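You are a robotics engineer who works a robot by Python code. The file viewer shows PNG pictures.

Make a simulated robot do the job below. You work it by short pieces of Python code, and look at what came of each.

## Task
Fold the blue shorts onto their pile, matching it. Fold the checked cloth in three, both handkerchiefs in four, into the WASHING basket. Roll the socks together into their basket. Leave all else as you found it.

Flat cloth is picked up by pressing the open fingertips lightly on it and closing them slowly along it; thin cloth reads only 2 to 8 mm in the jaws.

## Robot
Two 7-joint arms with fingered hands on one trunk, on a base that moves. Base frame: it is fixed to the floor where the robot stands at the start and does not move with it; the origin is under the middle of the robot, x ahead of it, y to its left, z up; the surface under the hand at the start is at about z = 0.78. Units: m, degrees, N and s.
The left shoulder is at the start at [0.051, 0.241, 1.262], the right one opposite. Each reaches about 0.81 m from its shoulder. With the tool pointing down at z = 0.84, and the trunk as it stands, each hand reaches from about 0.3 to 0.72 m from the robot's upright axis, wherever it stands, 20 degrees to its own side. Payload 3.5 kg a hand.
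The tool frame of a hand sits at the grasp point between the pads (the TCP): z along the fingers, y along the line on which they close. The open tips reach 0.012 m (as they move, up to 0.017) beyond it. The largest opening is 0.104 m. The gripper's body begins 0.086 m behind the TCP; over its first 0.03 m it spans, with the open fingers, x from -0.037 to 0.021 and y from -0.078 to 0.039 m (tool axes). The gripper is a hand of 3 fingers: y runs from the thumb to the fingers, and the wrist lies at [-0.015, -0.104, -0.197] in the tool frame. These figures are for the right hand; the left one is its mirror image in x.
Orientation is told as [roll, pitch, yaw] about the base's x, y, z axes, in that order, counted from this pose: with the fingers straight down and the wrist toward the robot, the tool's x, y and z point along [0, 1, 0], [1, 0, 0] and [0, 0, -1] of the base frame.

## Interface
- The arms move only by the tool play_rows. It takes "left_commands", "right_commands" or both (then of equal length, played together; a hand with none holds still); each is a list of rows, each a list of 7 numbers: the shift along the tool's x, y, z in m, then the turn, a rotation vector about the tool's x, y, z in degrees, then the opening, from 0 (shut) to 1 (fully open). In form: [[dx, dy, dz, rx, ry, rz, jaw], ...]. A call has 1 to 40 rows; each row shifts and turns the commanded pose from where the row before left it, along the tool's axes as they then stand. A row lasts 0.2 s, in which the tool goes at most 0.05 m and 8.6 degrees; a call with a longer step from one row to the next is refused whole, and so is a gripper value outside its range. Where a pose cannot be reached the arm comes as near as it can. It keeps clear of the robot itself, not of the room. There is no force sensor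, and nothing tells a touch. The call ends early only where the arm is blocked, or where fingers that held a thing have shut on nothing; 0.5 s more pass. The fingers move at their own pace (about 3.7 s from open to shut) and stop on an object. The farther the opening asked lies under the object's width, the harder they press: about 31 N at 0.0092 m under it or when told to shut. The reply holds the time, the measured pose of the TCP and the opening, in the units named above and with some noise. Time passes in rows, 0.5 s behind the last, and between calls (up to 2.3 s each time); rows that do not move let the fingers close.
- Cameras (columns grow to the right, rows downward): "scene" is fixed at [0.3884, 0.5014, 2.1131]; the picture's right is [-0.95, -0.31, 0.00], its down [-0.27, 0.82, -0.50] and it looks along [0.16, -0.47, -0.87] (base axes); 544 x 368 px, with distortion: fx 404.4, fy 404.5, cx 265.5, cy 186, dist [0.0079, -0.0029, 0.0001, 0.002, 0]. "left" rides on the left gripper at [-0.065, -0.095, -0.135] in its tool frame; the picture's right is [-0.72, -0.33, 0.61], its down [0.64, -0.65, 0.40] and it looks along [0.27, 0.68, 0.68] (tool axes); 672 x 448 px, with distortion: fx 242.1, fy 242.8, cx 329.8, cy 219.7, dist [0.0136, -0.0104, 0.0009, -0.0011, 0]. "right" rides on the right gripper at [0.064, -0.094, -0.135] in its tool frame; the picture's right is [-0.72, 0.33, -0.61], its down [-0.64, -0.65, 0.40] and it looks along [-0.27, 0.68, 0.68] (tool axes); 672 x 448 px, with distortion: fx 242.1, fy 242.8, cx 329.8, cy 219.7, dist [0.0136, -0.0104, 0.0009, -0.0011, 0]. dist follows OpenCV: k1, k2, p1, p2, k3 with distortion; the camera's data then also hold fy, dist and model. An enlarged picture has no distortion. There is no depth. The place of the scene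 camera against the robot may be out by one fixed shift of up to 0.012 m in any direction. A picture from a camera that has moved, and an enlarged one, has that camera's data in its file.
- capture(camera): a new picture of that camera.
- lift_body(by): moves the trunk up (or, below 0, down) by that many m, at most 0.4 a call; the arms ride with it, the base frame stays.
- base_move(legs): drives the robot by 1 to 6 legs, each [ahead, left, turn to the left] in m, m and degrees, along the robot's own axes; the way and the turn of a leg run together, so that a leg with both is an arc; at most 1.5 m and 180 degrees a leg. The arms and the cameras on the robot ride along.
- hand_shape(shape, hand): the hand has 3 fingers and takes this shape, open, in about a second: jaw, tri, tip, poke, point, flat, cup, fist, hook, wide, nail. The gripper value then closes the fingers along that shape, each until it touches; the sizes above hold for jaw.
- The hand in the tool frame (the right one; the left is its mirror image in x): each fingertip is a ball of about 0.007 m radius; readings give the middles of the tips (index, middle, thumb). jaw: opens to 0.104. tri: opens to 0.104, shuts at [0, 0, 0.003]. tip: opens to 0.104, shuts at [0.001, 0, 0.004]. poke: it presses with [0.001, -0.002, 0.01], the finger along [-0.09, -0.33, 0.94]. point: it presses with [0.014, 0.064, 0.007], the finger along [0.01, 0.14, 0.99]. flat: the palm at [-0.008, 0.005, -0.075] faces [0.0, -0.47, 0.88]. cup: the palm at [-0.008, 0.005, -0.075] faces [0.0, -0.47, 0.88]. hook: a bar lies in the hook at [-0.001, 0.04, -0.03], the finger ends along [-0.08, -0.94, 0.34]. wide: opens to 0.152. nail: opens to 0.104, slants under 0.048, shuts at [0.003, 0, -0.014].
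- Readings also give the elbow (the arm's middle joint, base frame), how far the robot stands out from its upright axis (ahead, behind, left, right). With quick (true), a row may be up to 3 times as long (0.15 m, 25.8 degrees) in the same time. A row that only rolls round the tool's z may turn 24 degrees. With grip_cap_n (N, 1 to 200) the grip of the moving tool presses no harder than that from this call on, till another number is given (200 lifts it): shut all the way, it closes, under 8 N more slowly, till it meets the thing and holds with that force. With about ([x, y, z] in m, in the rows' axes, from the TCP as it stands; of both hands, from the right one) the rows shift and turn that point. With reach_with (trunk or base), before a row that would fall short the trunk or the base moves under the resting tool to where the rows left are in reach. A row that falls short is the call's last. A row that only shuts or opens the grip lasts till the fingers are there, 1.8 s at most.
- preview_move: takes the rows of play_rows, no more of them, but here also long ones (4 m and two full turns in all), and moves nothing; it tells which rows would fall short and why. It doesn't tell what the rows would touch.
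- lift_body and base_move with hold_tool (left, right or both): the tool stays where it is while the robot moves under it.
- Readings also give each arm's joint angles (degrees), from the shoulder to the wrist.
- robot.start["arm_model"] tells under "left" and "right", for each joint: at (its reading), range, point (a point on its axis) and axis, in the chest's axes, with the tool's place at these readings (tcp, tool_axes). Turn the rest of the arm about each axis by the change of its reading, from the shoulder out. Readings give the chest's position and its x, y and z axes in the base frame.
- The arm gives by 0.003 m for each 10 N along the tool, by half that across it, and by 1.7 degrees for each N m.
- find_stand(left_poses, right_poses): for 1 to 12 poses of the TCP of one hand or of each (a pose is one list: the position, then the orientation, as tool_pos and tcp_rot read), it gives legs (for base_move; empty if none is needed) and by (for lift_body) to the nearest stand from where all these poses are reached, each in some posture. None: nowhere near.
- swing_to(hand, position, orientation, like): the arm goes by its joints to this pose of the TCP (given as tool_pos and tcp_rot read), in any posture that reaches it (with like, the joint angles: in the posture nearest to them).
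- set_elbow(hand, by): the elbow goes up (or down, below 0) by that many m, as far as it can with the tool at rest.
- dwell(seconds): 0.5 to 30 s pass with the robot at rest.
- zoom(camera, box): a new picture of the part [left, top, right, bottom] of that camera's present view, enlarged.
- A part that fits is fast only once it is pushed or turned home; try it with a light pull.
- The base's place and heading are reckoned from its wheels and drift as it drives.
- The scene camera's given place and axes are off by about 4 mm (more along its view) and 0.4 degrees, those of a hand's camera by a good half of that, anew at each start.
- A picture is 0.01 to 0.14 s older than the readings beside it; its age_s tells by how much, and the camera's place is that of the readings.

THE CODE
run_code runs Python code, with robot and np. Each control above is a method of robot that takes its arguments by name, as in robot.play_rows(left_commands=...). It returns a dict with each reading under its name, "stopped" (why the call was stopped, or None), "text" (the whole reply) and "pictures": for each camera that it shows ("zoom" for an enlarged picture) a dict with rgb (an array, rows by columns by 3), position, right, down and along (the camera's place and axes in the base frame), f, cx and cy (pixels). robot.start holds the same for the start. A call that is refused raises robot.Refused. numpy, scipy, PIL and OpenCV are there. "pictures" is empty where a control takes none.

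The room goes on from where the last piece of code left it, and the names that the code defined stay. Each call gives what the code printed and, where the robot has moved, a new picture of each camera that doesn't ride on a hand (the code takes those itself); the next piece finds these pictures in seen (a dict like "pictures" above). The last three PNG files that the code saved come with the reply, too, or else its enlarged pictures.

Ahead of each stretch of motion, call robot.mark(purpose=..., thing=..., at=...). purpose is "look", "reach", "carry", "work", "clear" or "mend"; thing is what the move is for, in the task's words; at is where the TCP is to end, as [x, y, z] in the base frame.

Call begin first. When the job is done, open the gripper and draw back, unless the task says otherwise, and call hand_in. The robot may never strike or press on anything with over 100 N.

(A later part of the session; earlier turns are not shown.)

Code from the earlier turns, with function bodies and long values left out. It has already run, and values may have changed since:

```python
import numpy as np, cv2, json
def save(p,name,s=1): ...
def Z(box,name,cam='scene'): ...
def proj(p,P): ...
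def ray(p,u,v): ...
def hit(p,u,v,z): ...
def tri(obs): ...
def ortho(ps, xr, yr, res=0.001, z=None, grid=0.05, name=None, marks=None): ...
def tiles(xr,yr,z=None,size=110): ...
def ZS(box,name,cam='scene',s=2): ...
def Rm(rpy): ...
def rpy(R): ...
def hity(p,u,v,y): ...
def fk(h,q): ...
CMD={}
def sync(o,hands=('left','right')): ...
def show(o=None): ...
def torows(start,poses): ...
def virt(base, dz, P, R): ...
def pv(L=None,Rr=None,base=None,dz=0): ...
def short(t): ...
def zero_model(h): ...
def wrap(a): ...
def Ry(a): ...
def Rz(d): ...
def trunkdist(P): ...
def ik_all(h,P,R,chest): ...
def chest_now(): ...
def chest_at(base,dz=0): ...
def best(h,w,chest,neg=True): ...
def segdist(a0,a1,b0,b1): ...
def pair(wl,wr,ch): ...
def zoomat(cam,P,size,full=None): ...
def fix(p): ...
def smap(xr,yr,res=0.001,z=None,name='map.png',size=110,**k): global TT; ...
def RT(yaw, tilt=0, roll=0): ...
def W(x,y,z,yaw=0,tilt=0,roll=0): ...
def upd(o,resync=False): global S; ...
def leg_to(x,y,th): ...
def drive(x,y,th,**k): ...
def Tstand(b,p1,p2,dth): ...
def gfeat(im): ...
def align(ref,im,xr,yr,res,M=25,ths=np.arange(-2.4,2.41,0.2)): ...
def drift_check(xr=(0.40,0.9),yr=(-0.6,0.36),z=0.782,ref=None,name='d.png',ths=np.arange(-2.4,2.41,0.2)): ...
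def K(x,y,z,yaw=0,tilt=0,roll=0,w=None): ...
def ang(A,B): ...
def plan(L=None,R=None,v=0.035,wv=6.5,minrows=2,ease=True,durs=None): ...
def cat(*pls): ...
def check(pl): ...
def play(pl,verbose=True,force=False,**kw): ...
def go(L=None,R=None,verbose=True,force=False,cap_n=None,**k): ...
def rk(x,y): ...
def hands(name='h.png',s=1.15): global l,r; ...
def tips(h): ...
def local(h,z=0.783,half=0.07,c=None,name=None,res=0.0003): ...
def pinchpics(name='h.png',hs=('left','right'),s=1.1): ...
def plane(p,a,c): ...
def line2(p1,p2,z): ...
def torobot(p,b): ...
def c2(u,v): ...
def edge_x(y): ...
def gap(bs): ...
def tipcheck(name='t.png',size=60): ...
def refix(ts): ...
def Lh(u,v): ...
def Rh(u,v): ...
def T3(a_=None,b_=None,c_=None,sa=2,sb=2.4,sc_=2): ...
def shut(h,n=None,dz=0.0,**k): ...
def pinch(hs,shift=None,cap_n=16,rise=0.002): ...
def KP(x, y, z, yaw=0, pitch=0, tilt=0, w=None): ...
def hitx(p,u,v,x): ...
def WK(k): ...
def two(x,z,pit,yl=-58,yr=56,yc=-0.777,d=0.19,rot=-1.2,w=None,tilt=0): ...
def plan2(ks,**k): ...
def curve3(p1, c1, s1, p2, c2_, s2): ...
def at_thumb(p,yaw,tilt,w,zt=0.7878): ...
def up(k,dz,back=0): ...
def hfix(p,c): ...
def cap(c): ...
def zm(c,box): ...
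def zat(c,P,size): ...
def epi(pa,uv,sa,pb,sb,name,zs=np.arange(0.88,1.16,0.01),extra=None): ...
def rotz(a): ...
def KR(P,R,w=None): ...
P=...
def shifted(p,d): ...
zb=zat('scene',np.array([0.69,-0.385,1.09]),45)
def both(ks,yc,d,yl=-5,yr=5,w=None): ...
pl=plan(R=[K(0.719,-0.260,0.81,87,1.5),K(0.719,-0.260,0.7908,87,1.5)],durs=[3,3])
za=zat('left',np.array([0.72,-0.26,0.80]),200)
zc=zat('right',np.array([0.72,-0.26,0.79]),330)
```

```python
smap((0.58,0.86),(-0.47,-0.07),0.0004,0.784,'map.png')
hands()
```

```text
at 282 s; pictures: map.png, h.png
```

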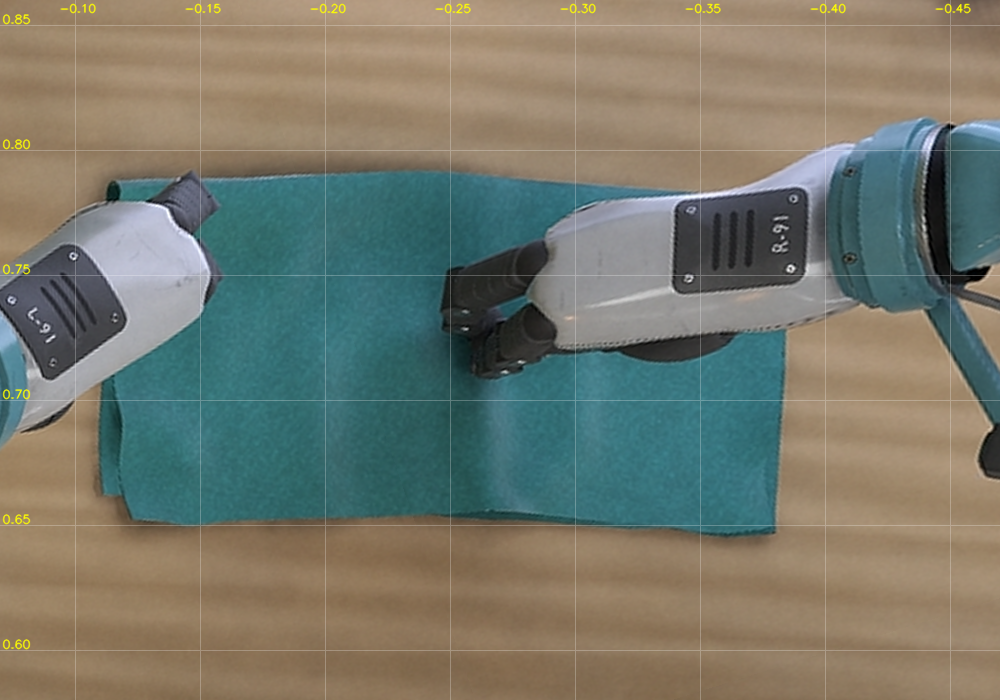

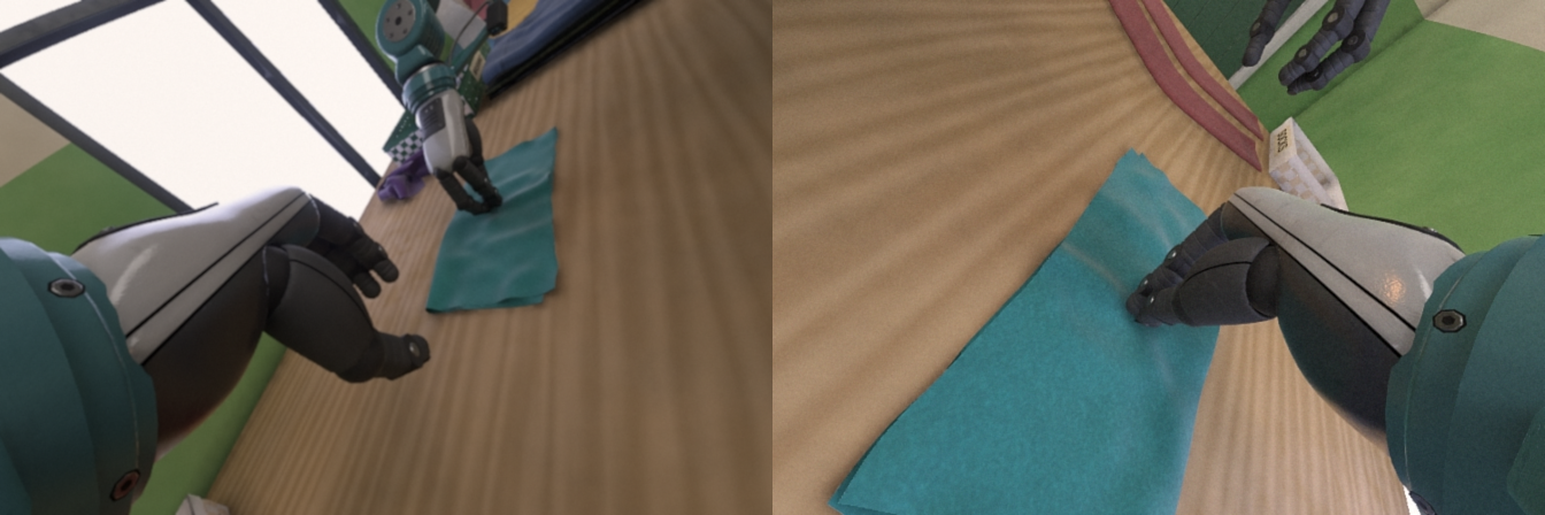

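```python
robot.mark(purpose='mend',thing='teal handkerchief: middle of the strip',at=[0.716,-0.248,0.79])
CMD['right'][2]=0.0
pl=plan(R=[K(0.718,-0.257,0.806,87.5,1.2,w=0.012),K(0.716,-0.247,0.808,88,1.0,w=0.076),K(0.716,-0.247,0.7892,88,1.0,w=0.076)],durs=[2,11,3])
play(pl)
print(tips('right'))
# close halfway, holding the height
pl=plan(R=[K(0.716,-0.247,0.7895,88,1.0,w=0.045)],durs=[7],ease=False)
play(pl)
print(tips('right'))
za=zat('left',np.array([0.72,-0.25,0.80]),200); save(za,'za.png',1.6)
zc=zat('right',np.array([0.72,-0.25,0.79]),330); save(zc,'zc.png',1.6)
```

```text
t 288.0 base [0.2127, -0.3636, -1.2] chest [0.2848, -0.3644, 1.1237]
left [0.6993, -0.04, 0.9002] [0.0, -19.8, -54.8] w 0.0389 err [-0.7 -0.   0.2] q [-16.2, 119.8, -9.0, 107.8, 25.5, 31.4, 59.5] el [0.41, 0.137, 1.235]
right [0.7157, -0.2483, 0.7916] [-0.2, -0.7, 88.3] w 0.0763 err [-0.3 -1.3  2.4] q [105.3, -4.5, -125.0, 68.1, -40.0, 27.3, 132.7] el [0.6, -0.565, 1.122]
[[ 0.7107 -0.2047  0.7883]
 [ 0.728  -0.203   0.7878]
 [ 0.7144 -0.2944  0.7877]]
t 291.7 base [0.2128, -0.3636, -1.2] chest [0.2851, -0.3644, 1.1235]
left [0.6994, -0.0399, 0.9001] [-0.1, -19.8, -54.8] w 0.0389 err [-0.6  0.1  0.1] q [-16.2, 119.8, -9.1, 107.8, 25.5, 31.4, 59.5] el [0.41, 0.137, 1.235]
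right [0.7158, -0.2481, 0.7908] [-0.2, -0.8, 88.3] w 0.0316 err [-0.2 -1.1  1.3] q [105.2, -4.4, -125.0, 68.1, -40.0, 27.2, 132.5] el [0.6, -0.565, 1.121]
[[ 0.71   -0.2279  0.7883]
 [ 0.7278 -0.2256  0.7881]
 [ 0.715  -0.2612  0.7915]]
at 292 s; pictures: scene, za.png, zc.png
```

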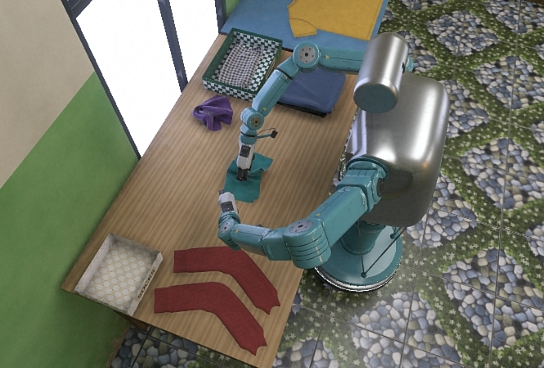

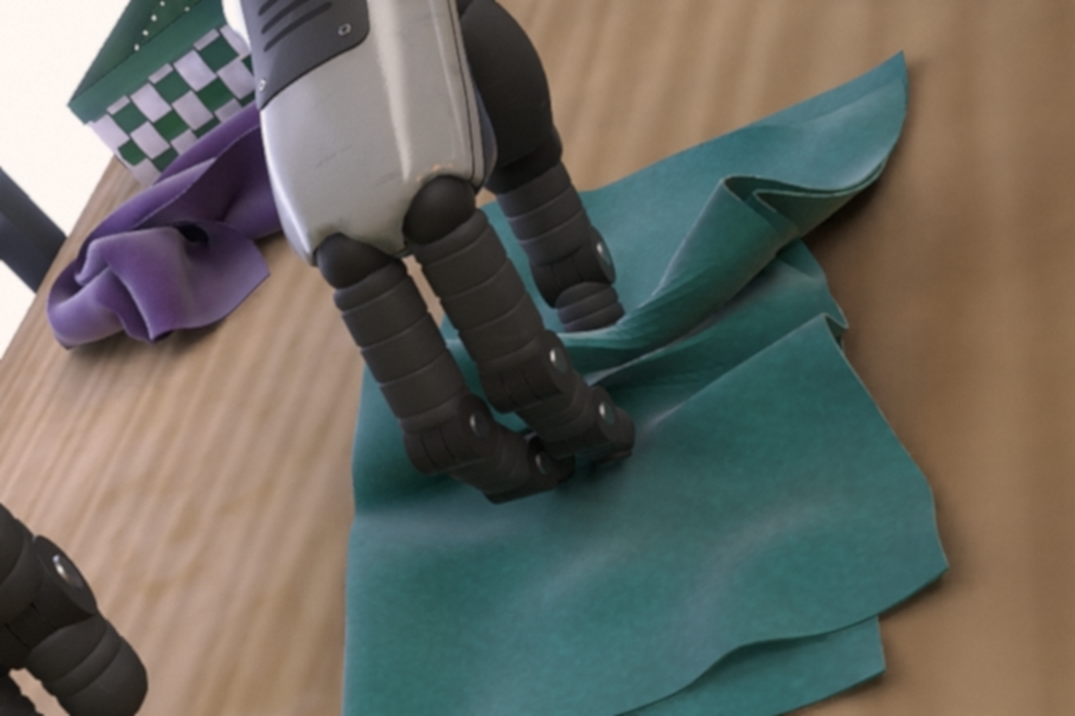

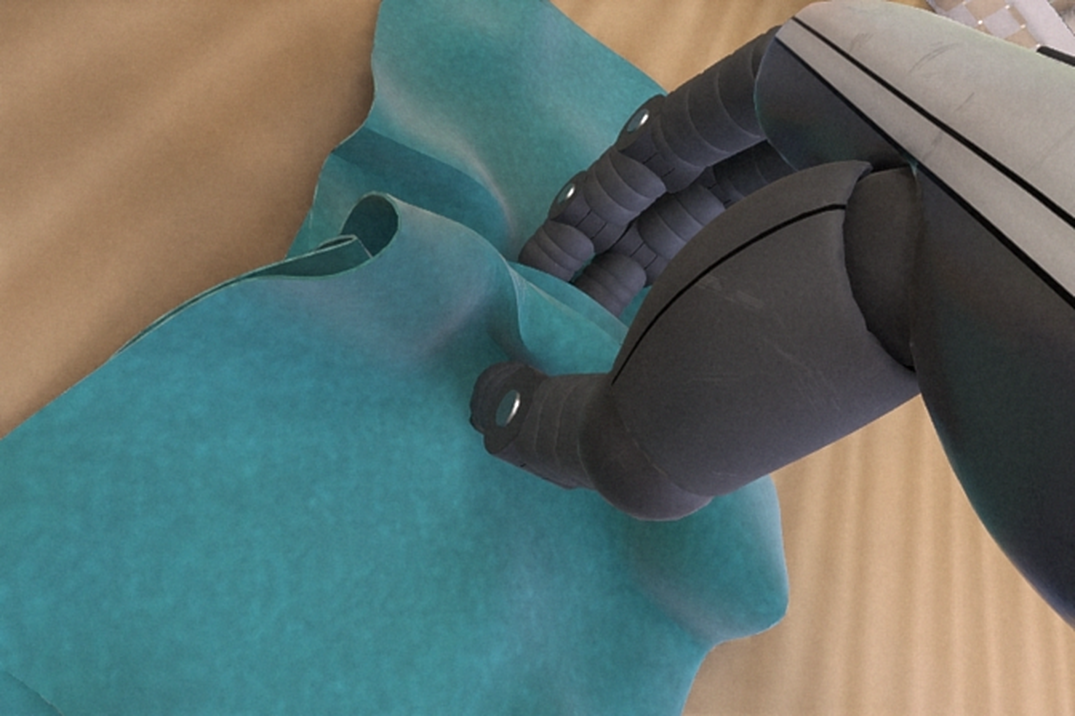

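```python
smap((0.58,0.86),(-0.45,-0.07),0.0004,0.784,'map.png')
ortho([cap('left')],(0.58,0.86),(-0.45,-0.07),0.0004,0.784,name='m2.png')
ortho([cap('right')],(0.58,0.86),(-0.45,-0.07),0.0004,0.784,name='m3.png')
```

```text
at 292 s; pictures: map.png, m2.png, m3.png
```

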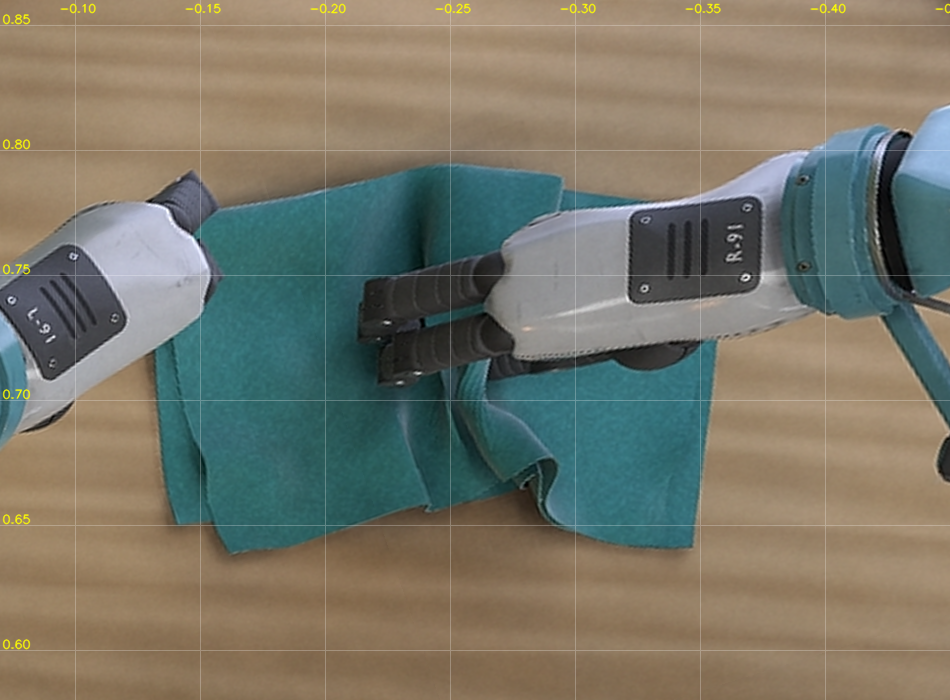

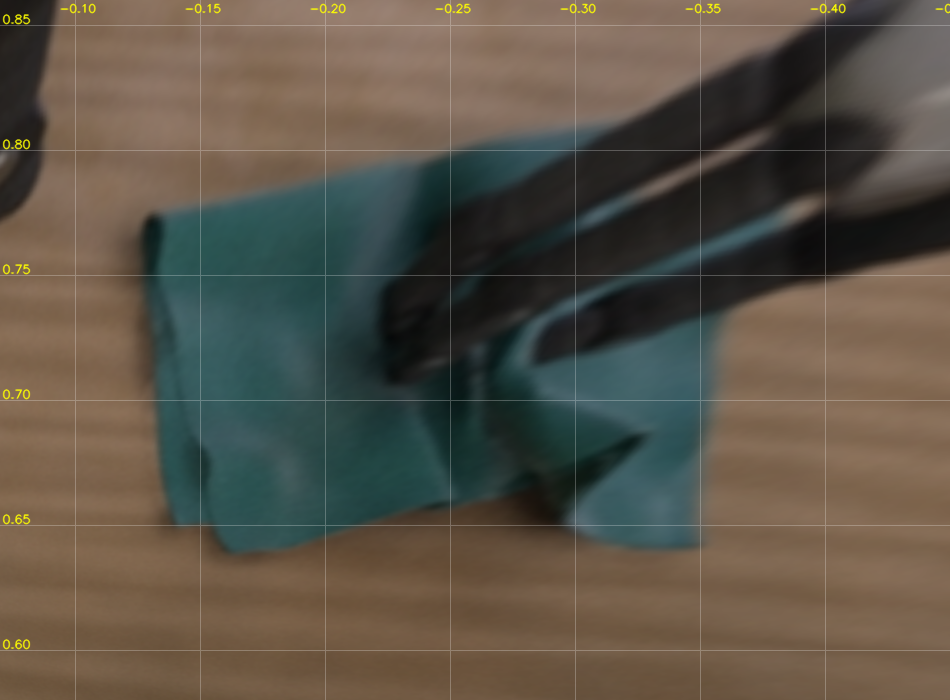

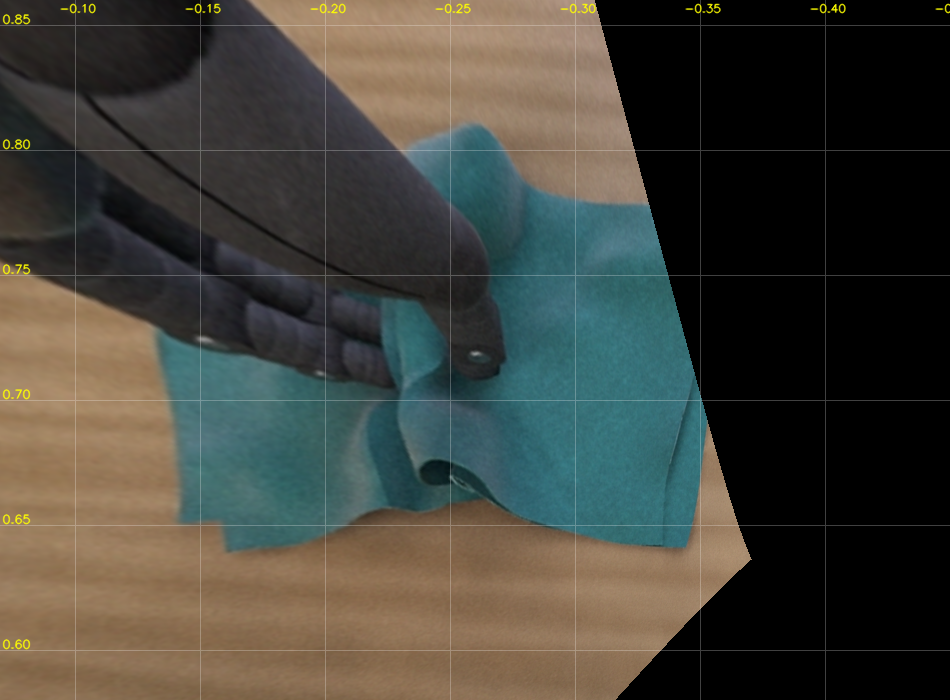

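```python
robot.mark(purpose='work',thing='teal handkerchief: second fold',at=[0.716,-0.248,0.95])
pinch(['right'],None,16,0.001)
print(tips('right'))
za=zat('left',np.array([0.72,-0.25,0.80]),200); save(za,'za.png',1.6)
zc=zat('right',np.array([0.72,-0.25,0.79]),330); save(zc,'zc.png',1.6)
```

```text
t 296.4 base [0.2128, -0.3636, -1.2] chest [0.2849, -0.3644, 1.124]
left [0.6994, -0.0399, 0.9] [-0.1, -19.8, -54.8] w 0.0389 err [-0.6  0.1  0. ] q [-16.4, 119.8, -9.0, 107.8, 25.5, 31.4, 59.4] el [0.41, 0.137, 1.235]
right [0.7159, -0.2485, 0.7916] [-0.1, -0.9, 88.2] w 0.0081 err [-0.1 -1.5  1.1] q [103.7, -3.4, -122.3, 68.2, -45.3, 28.5, 135.5] el [0.6, -0.57, 1.115]
right [[0.0064, 0.0105, 0.0045], [-0.0112, 0.012, 0.0028], [0.0007, -0.0046, 0.0008]]
[[ 0.7098 -0.2377  0.7873]
 [ 0.7275 -0.2368  0.789 ]
 [ 0.7151 -0.2531  0.7907]]
at 296 s; pictures: scene, za.png, zc.png
```

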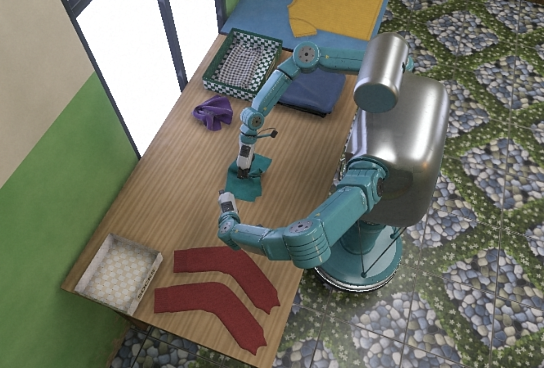

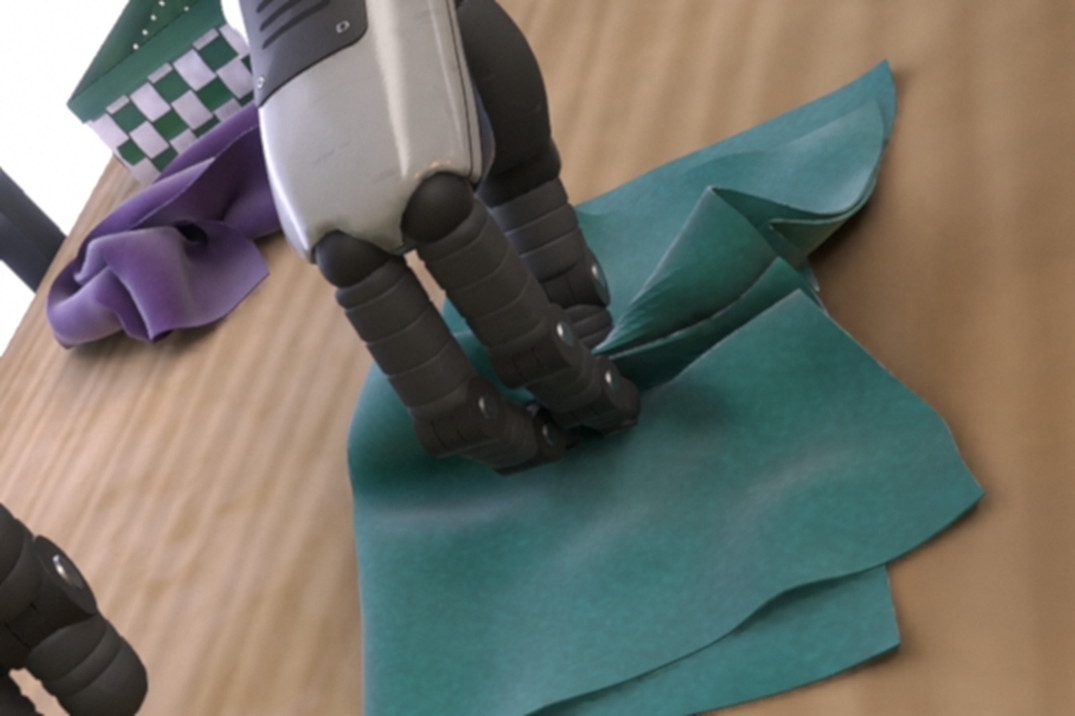

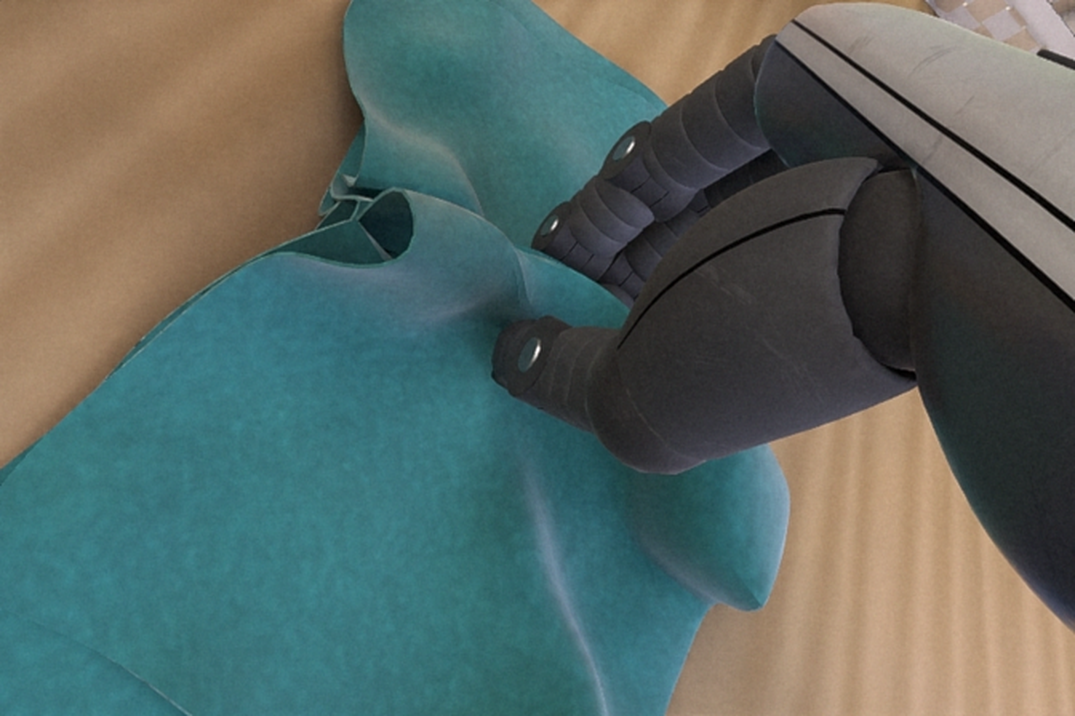

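```python
pl=plan(R=[K(0.716,-0.25,0.86,88,1),K(0.73,-0.28,0.94,70,5),K(0.76,-0.34,0.98,40,10)],v=0.025)
print(check(pl))
play(pl)
print(tips('right'))
P=CMD['right'][0]+[0,0,-0.05]
za=zat('left',P,180); save(za,'za.png',1.6)
zc=zat('right',P,400); save(zc,'zc.png',1.6)
zb=zat('scene',P,90); save(zb,'zb.png',2)
```

```text
(13, 'right hand would fall short: row 12 (row 12: joint 3, 7 at its end (1 is at the shoulder); short by 0.007 m and 3.0 degrees; another posture of the arm reaches the last pose; with reach_with the robot looks for a place from which the rows are in reach)')
Traceback (most recent call last):
  File "code144", line 3, in <module>
    play(pl)
    ~~~~^^^^
  File "code16", line 43, in play
    if 'every row is in reach' not in t and not force: raise RuntimeError('preview: '+t)
                                                       ^^^^^^^^^^^^^^^^^^^^^^^^^^^^^^^^^
RuntimeError: preview: right hand would fall short: row 12 (row 12: joint 3, 7 at its end (1 is at the shoulder); short by 0.007 m and 3.0 degrees; another posture of the arm reaches the last pose; with reach_with the robot looks for a place from which the rows are in reach)
at 296 s; pictures: scene
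```

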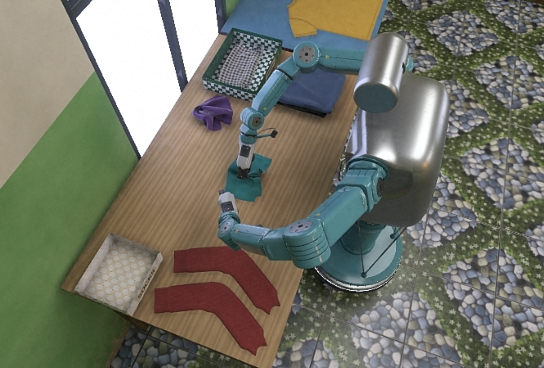

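```python
pl=plan(R=[K(0.716,-0.25,0.86,88,1),K(0.725,-0.27,0.95,86,5)],v=0.025)
print(check(pl))
play(pl)
print(tips('right'))
P=CMD['right'][0]+[0,0,-0.05]
za=zat('left',P,260); save(za,'za.png',1.6)
zc=zat('right',P,400); save(zc,'zc.png',1.6)
zb=zat('scene',P,90); save(zb,'zb.png',2)
print([ (j['range']) for j in robot.start['arm_model']['right']['joints']] if 'joints' in robot.start['arm_model']['right'] else robot.start['arm_model']['right'])
```

```text
(8, 'every row is in reach')
t 298.5 base [0.2128, -0.3636, -1.2] chest [0.2852, -0.3644, 1.1239]
left [0.6996, -0.0399, 0.8999] [-0.1, -19.8, -54.8] w 0.0389 err [-0.4  0.1 -0.1] q [-16.4, 119.8, -9.0, 107.8, 25.5, 31.4, 59.4] el [0.41, 0.137, 1.235]
right [0.7252, -0.2709, 0.9498] [-0.1, -4.7, 86.1] w 0.0075 err [ 0.2 -0.9 -0.2] q [119.4, 7.5, -112.4, 79.6, -44.4, 37.3, 143.9] el [0.59, -0.625, 1.202]
[[ 0.7204 -0.2591  0.9475]
 [ 0.7371 -0.26    0.9481]
 [ 0.7242 -0.2754  0.9486]]
{'at': [15.69, 20.06, -4.88, 138.91, 16.57, -109.33, 19.32], 'range': [[-66.0, 170.0], [-23.0, 147.0], [-147.0, 147.0], [2.0, 144.0], [-164.0, 164.0], [-115.0, 115.0], [-172.0, 172.0]], 'point': [[0.02, -0.1735, 0.0], [0.02, -0.2405, 0.0], [0.043, -0.2716, -0.0818], [0.1244, -0.3417, -0.2658], [0.1897, -0.3187, -0.2028], [0.2738, -0.2598, -0.0438], [0.3104, -0.2599, -0.0848]], 'axis': [[0.0, -1.0, 0.0], [-0.9628, 0.0, -0.2704], [0.254, -0.3429, -0.9044], [-0.0105, -0.936, 0.3519], [0.4443, 0.3109, 0.8402], [0.2453, -0.9442, 0.2197], [0.666, -0.0005, -0.746]], 'slides': [False, False, False, False, False, False, False], 'tcp': [0.3943, -0.2448, -0.2317], 'tool_axes': [[0.0015, 1.0, 0.0007], [0.9966, -0.0016, 0.083], [0.083, 0.0005, -0.9966]]}
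at 300 s; pictures: scene, za.png, zc.png, zb.png
```

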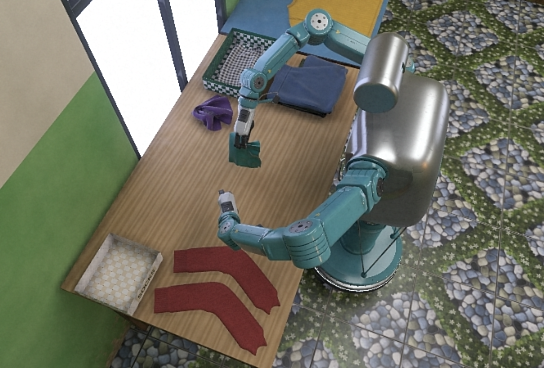

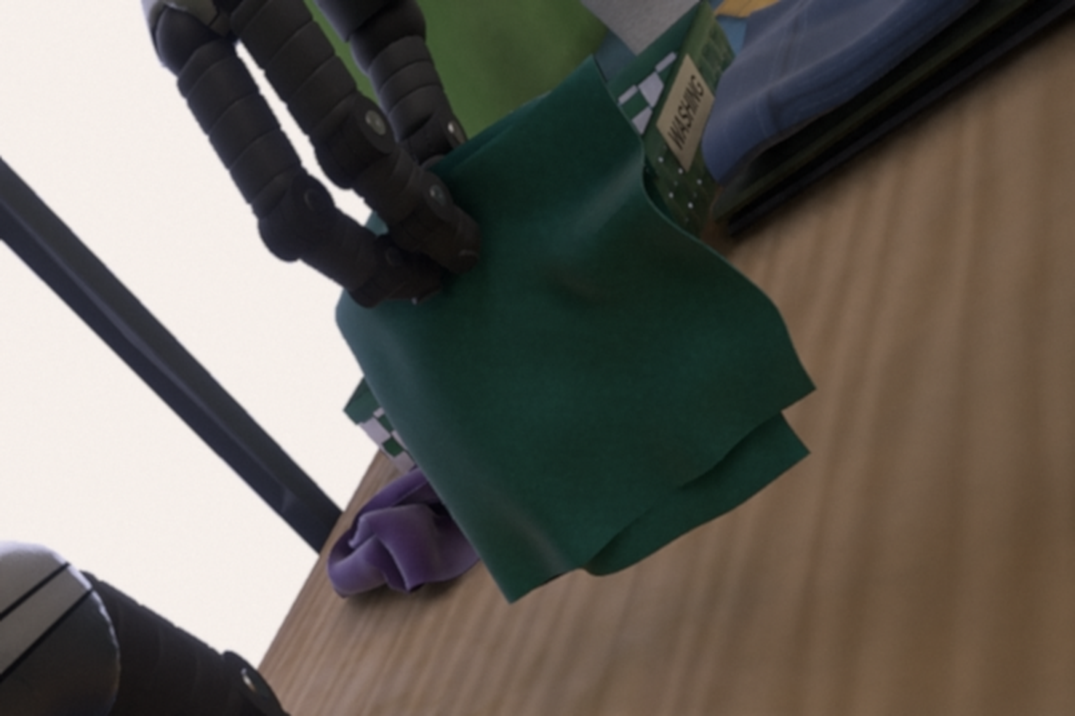

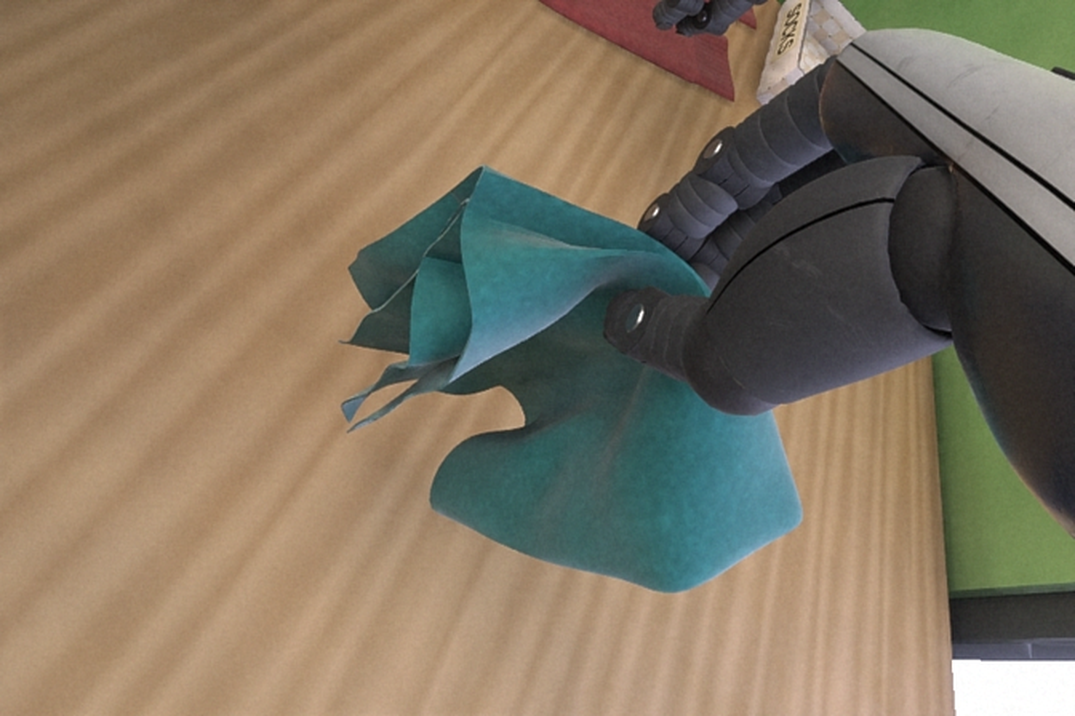

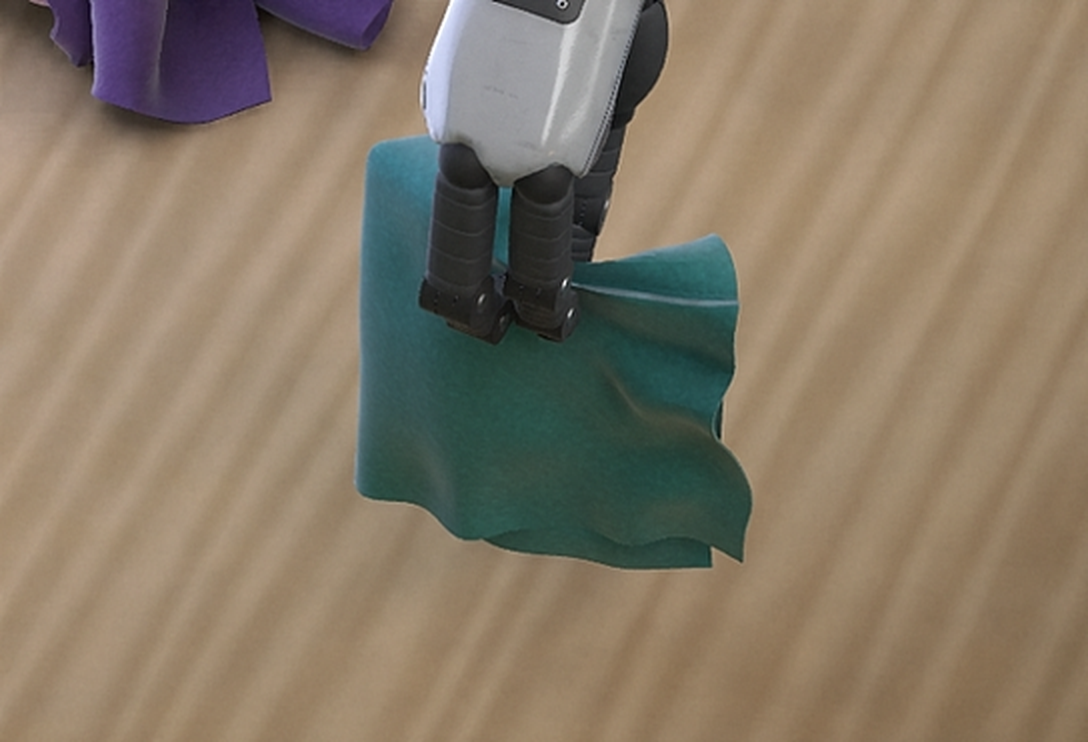

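```python
smap((0.74,1.10),(-1.0,-0.55),0.0005,0.80,'map.png')
smap((0.74,1.10),(-1.0,-0.55),0.0005,0.855,'m2.png')
for ks in ([K(0.78,-0.36,1.0,75,25),K(0.87,-0.58,1.02,35,32),K(0.99,-0.82,0.98,-3,35)],
           [K(0.78,-0.40,1.02,80,35),K(0.87,-0.60,1.02,45,35),K(0.99,-0.82,0.98,-3,35)],
           [K(0.76,-0.42,1.0,80,10),K(0.85,-0.62,1.02,45,25),K(0.99,-0.82,0.98,-3,35)]):
    print(check(plan(R=ks)))
```

```text
(20, 'every row is in reach')
(20, 'every row is in reach')
(20, 'every row is in reach')
at 300 s; pictures: scene, map.png, m2.png
```

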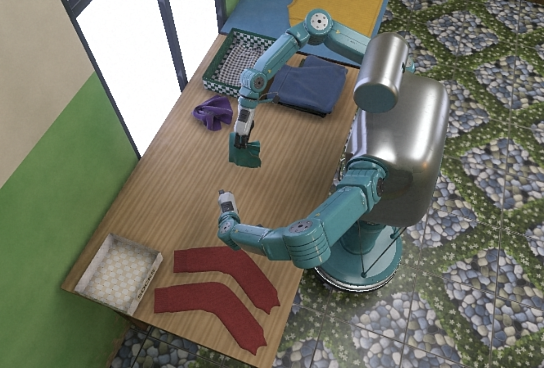

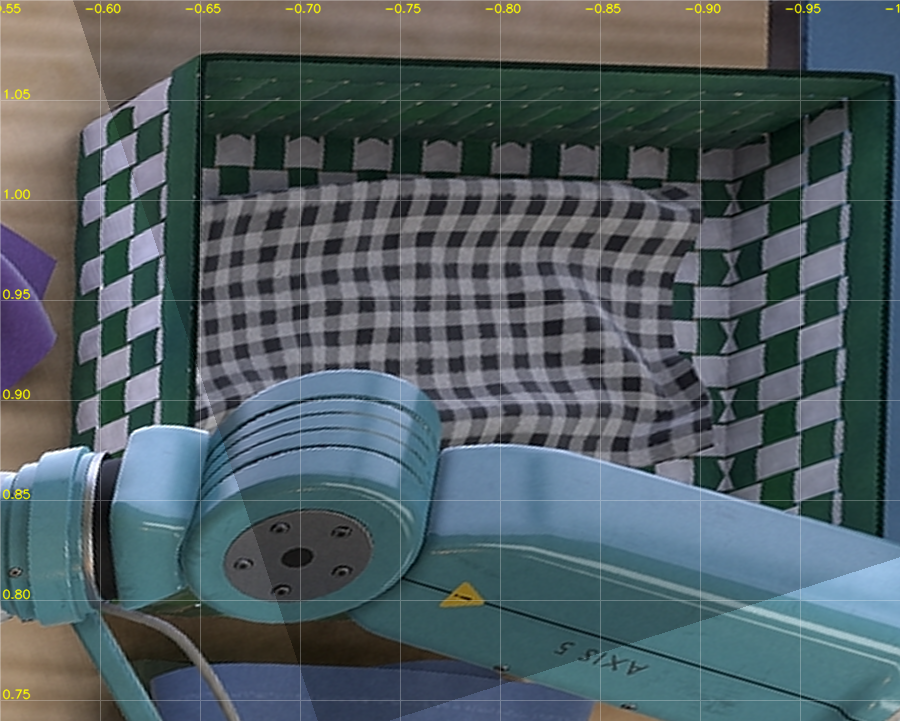

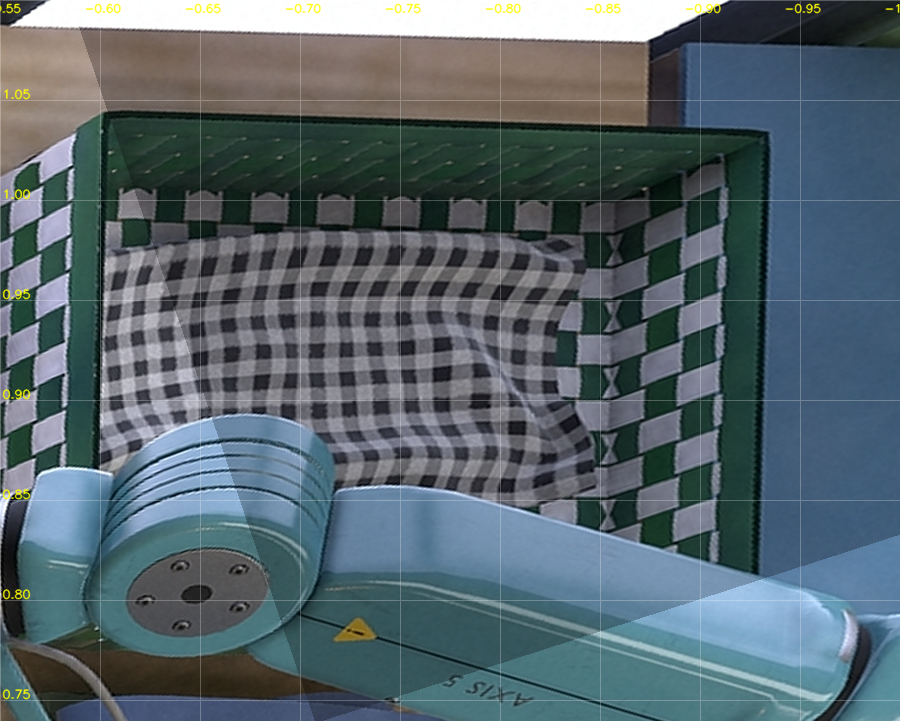

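```python
robot.mark(purpose='carry',thing='teal handkerchief into the WASHING basket',at=[0.90,-0.825,0.82])
pl=plan(R=[K(0.78,-0.40,1.02,78,30),K(0.87,-0.60,1.02,42,35),K(0.97,-0.80,1.0,5,35),K(0.995,-0.826,0.955,-2,35)])
print(check(pl))
play(pl)
print(tips('right'))
P=CMD['right'][0]+[0,0,-0.05]
zc=zat('right',P,420); save(zc,'zc.png',1.6)
zb=zat('scene',P,90); save(zb,'zb.png',2)
```

```text
(21, 'every row is in reach')
t 304.4 base [0.2127, -0.3636, -1.2] chest [0.2851, -0.3646, 1.124]
left [0.6996, -0.0401, 0.9001] [0.0, -19.8, -54.8] w 0.0389 err [-0.4 -0.1  0.1] q [-16.3, 119.8, -9.0, 107.8, 25.5, 31.4, 59.4] el [0.41, 0.137, 1.235]
right [0.9965, -0.8266, 0.9564] [-0.3, -34.9, -1.7] w 0.0075 err [ 1.5 -0.6  1.4] q [109.3, 43.3, -125.7, 48.7, -37.9, -0.3, 153.0] el [0.531, -0.8, 1.135]
[[ 1.0072 -0.8206  0.9594]
 [ 1.0071 -0.838   0.9608]
 [ 0.9935 -0.8265  0.9535]]
at 305 s; pictures: scene, zc.png, zb.png
```

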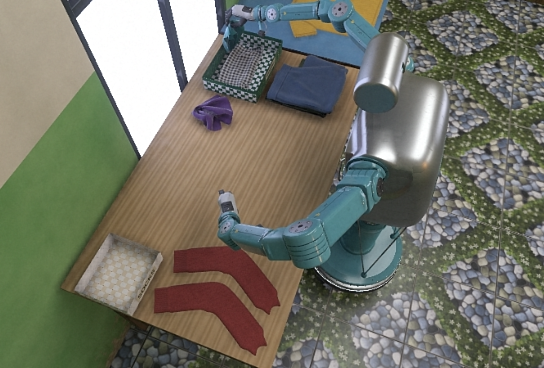

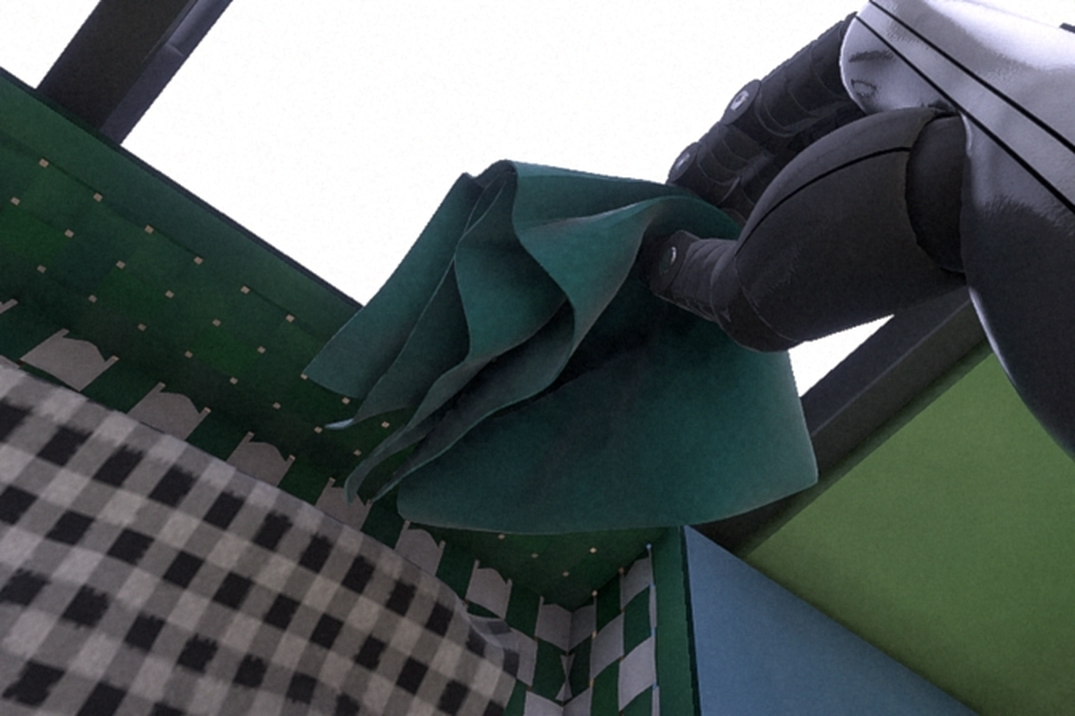

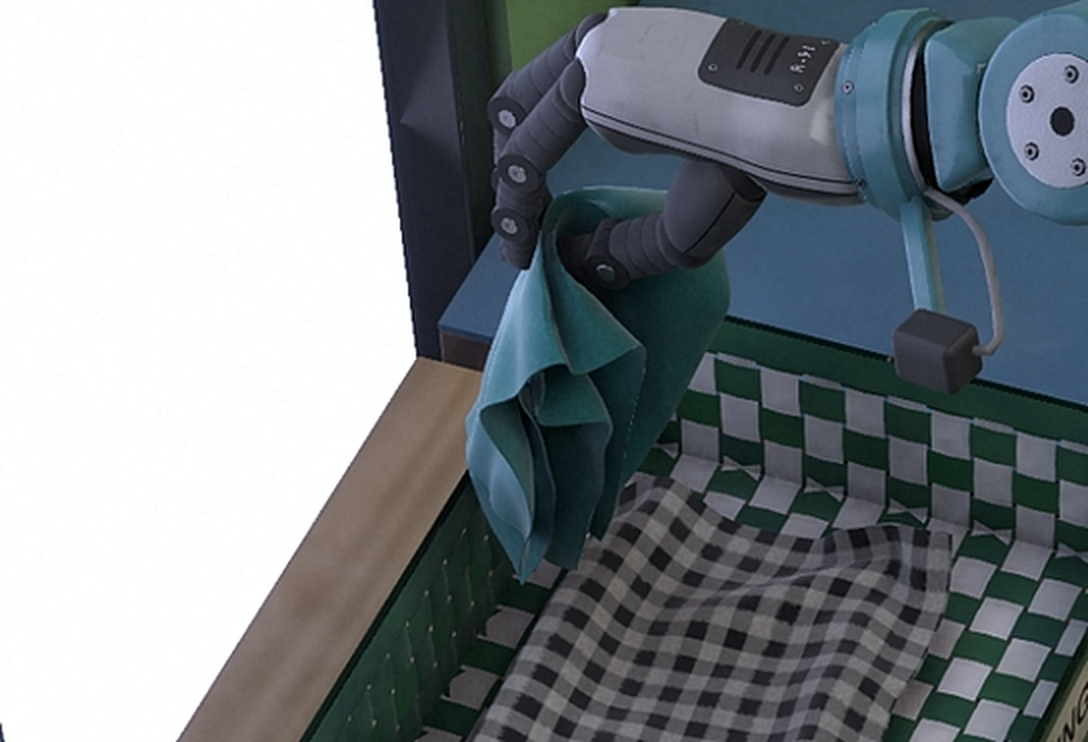

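```python
pl=plan(R=[K(0.985,-0.826,0.908,-2,35),K(0.945,-0.825,0.868,-2,34),K(0.905,-0.824,0.835,-2,31),K(0.888,-0.824,0.822,-2,28)],v=0.018)
print(check(pl))
play(pl)
print(tips('right'))
P=CMD['right'][0]+[0.03,0,-0.01]
zc=zat('right',P,500); save(zc,'zc.png',1.6)
zb=zat('scene',P,80); save(zb,'zb.png',2)
```

```text
(12, 'every row is in reach')
t 307.7 base [0.2128, -0.3636, -1.2] chest [0.285, -0.3643, 1.1244]
left [0.6996, -0.0399, 0.8999] [-0.1, -19.8, -54.8] w 0.0389 err [-0.4  0.1 -0.1] q [-16.5, 119.7, -8.9, 107.7, 25.5, 31.4, 59.4] el [0.41, 0.138, 1.235]
right [0.8888, -0.8251, 0.8232] [-0.4, -27.9, -1.7] w 0.0075 err [ 0.8 -1.1  1.2] q [102.3, 58.1, -127.3, 75.0, -25.2, -15.6, 133.2] el [0.472, -0.853, 1.105]
[[ 0.8997 -0.8191  0.8249]
 [ 0.8999 -0.8366  0.8263]
 [ 0.8855 -0.825   0.8207]]
at 308 s; pictures: scene, zc.png, zb.png
```

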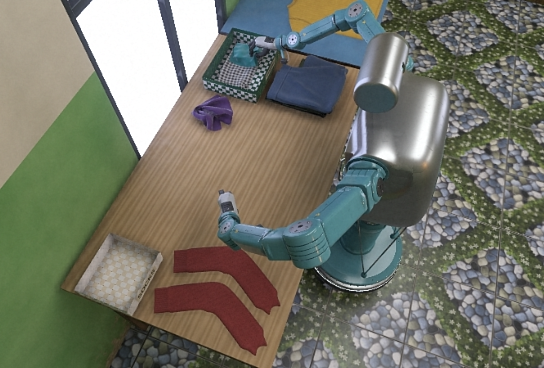

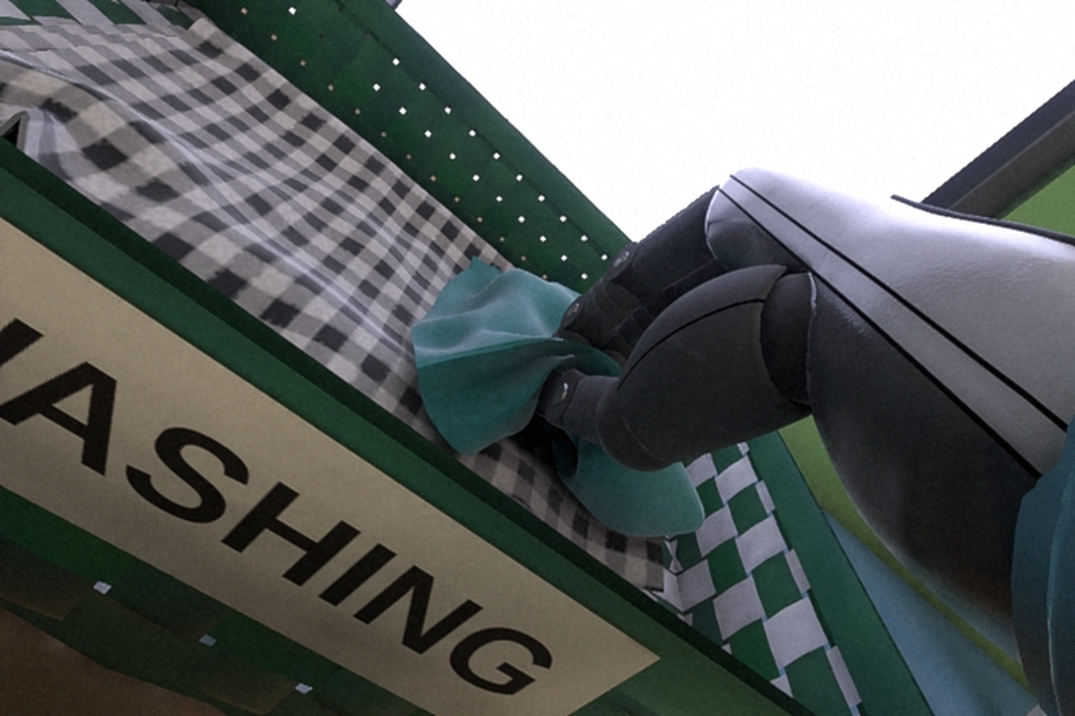

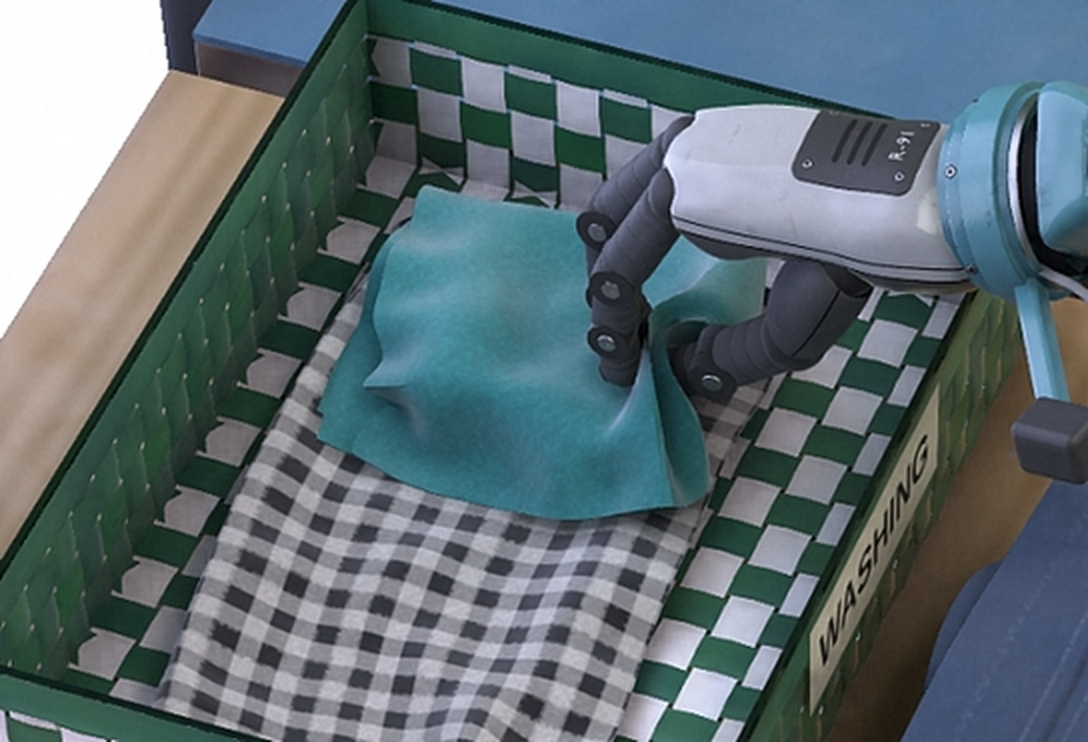

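```python
robot.mark(purpose='clear',thing='teal handkerchief',at=[0.86,-0.70,0.97])
pl=plan(R=[K(0.886,-0.824,0.822,-2,26,w=0.024),K(0.868,-0.823,0.832,-2,17,w=0.03),K(0.862,-0.82,0.88,0,15),K(0.85,-0.74,0.97,12,15,w=0.04)],durs=[4,3,3,5])
print(check(pl))
play(pl)
zb=zat('scene',np.array([0.93,-0.80,0.81]),80); save(zb,'zb.png',2)
smap((0.78,1.06),(-0.96,-0.58),0.0004,0.808,'map.png')
hands()
```

```text
(17, 'every row is in reach')
t 311.5 base [0.2127, -0.3636, -1.2] chest [0.2853, -0.3643, 1.1236]
left [0.6996, -0.0399, 0.8999] [-0.1, -19.8, -54.8] w 0.0389 err [-0.4  0.1 -0.1] q [-16.2, 119.8, -9.0, 107.8, 25.5, 31.4, 59.5] el [0.41, 0.137, 1.235]
right [0.8508, -0.7406, 0.9718] [-0.3, -14.8, 12.1] w 0.0383 err [ 0.8 -0.6  1.8] q [128.2, 63.3, -123.2, 91.8, 84.1, -30.5, 21.6] el [0.441, -0.867, 1.176]
at 312 s; pictures: scene, zb.png, map.png, h.png
```

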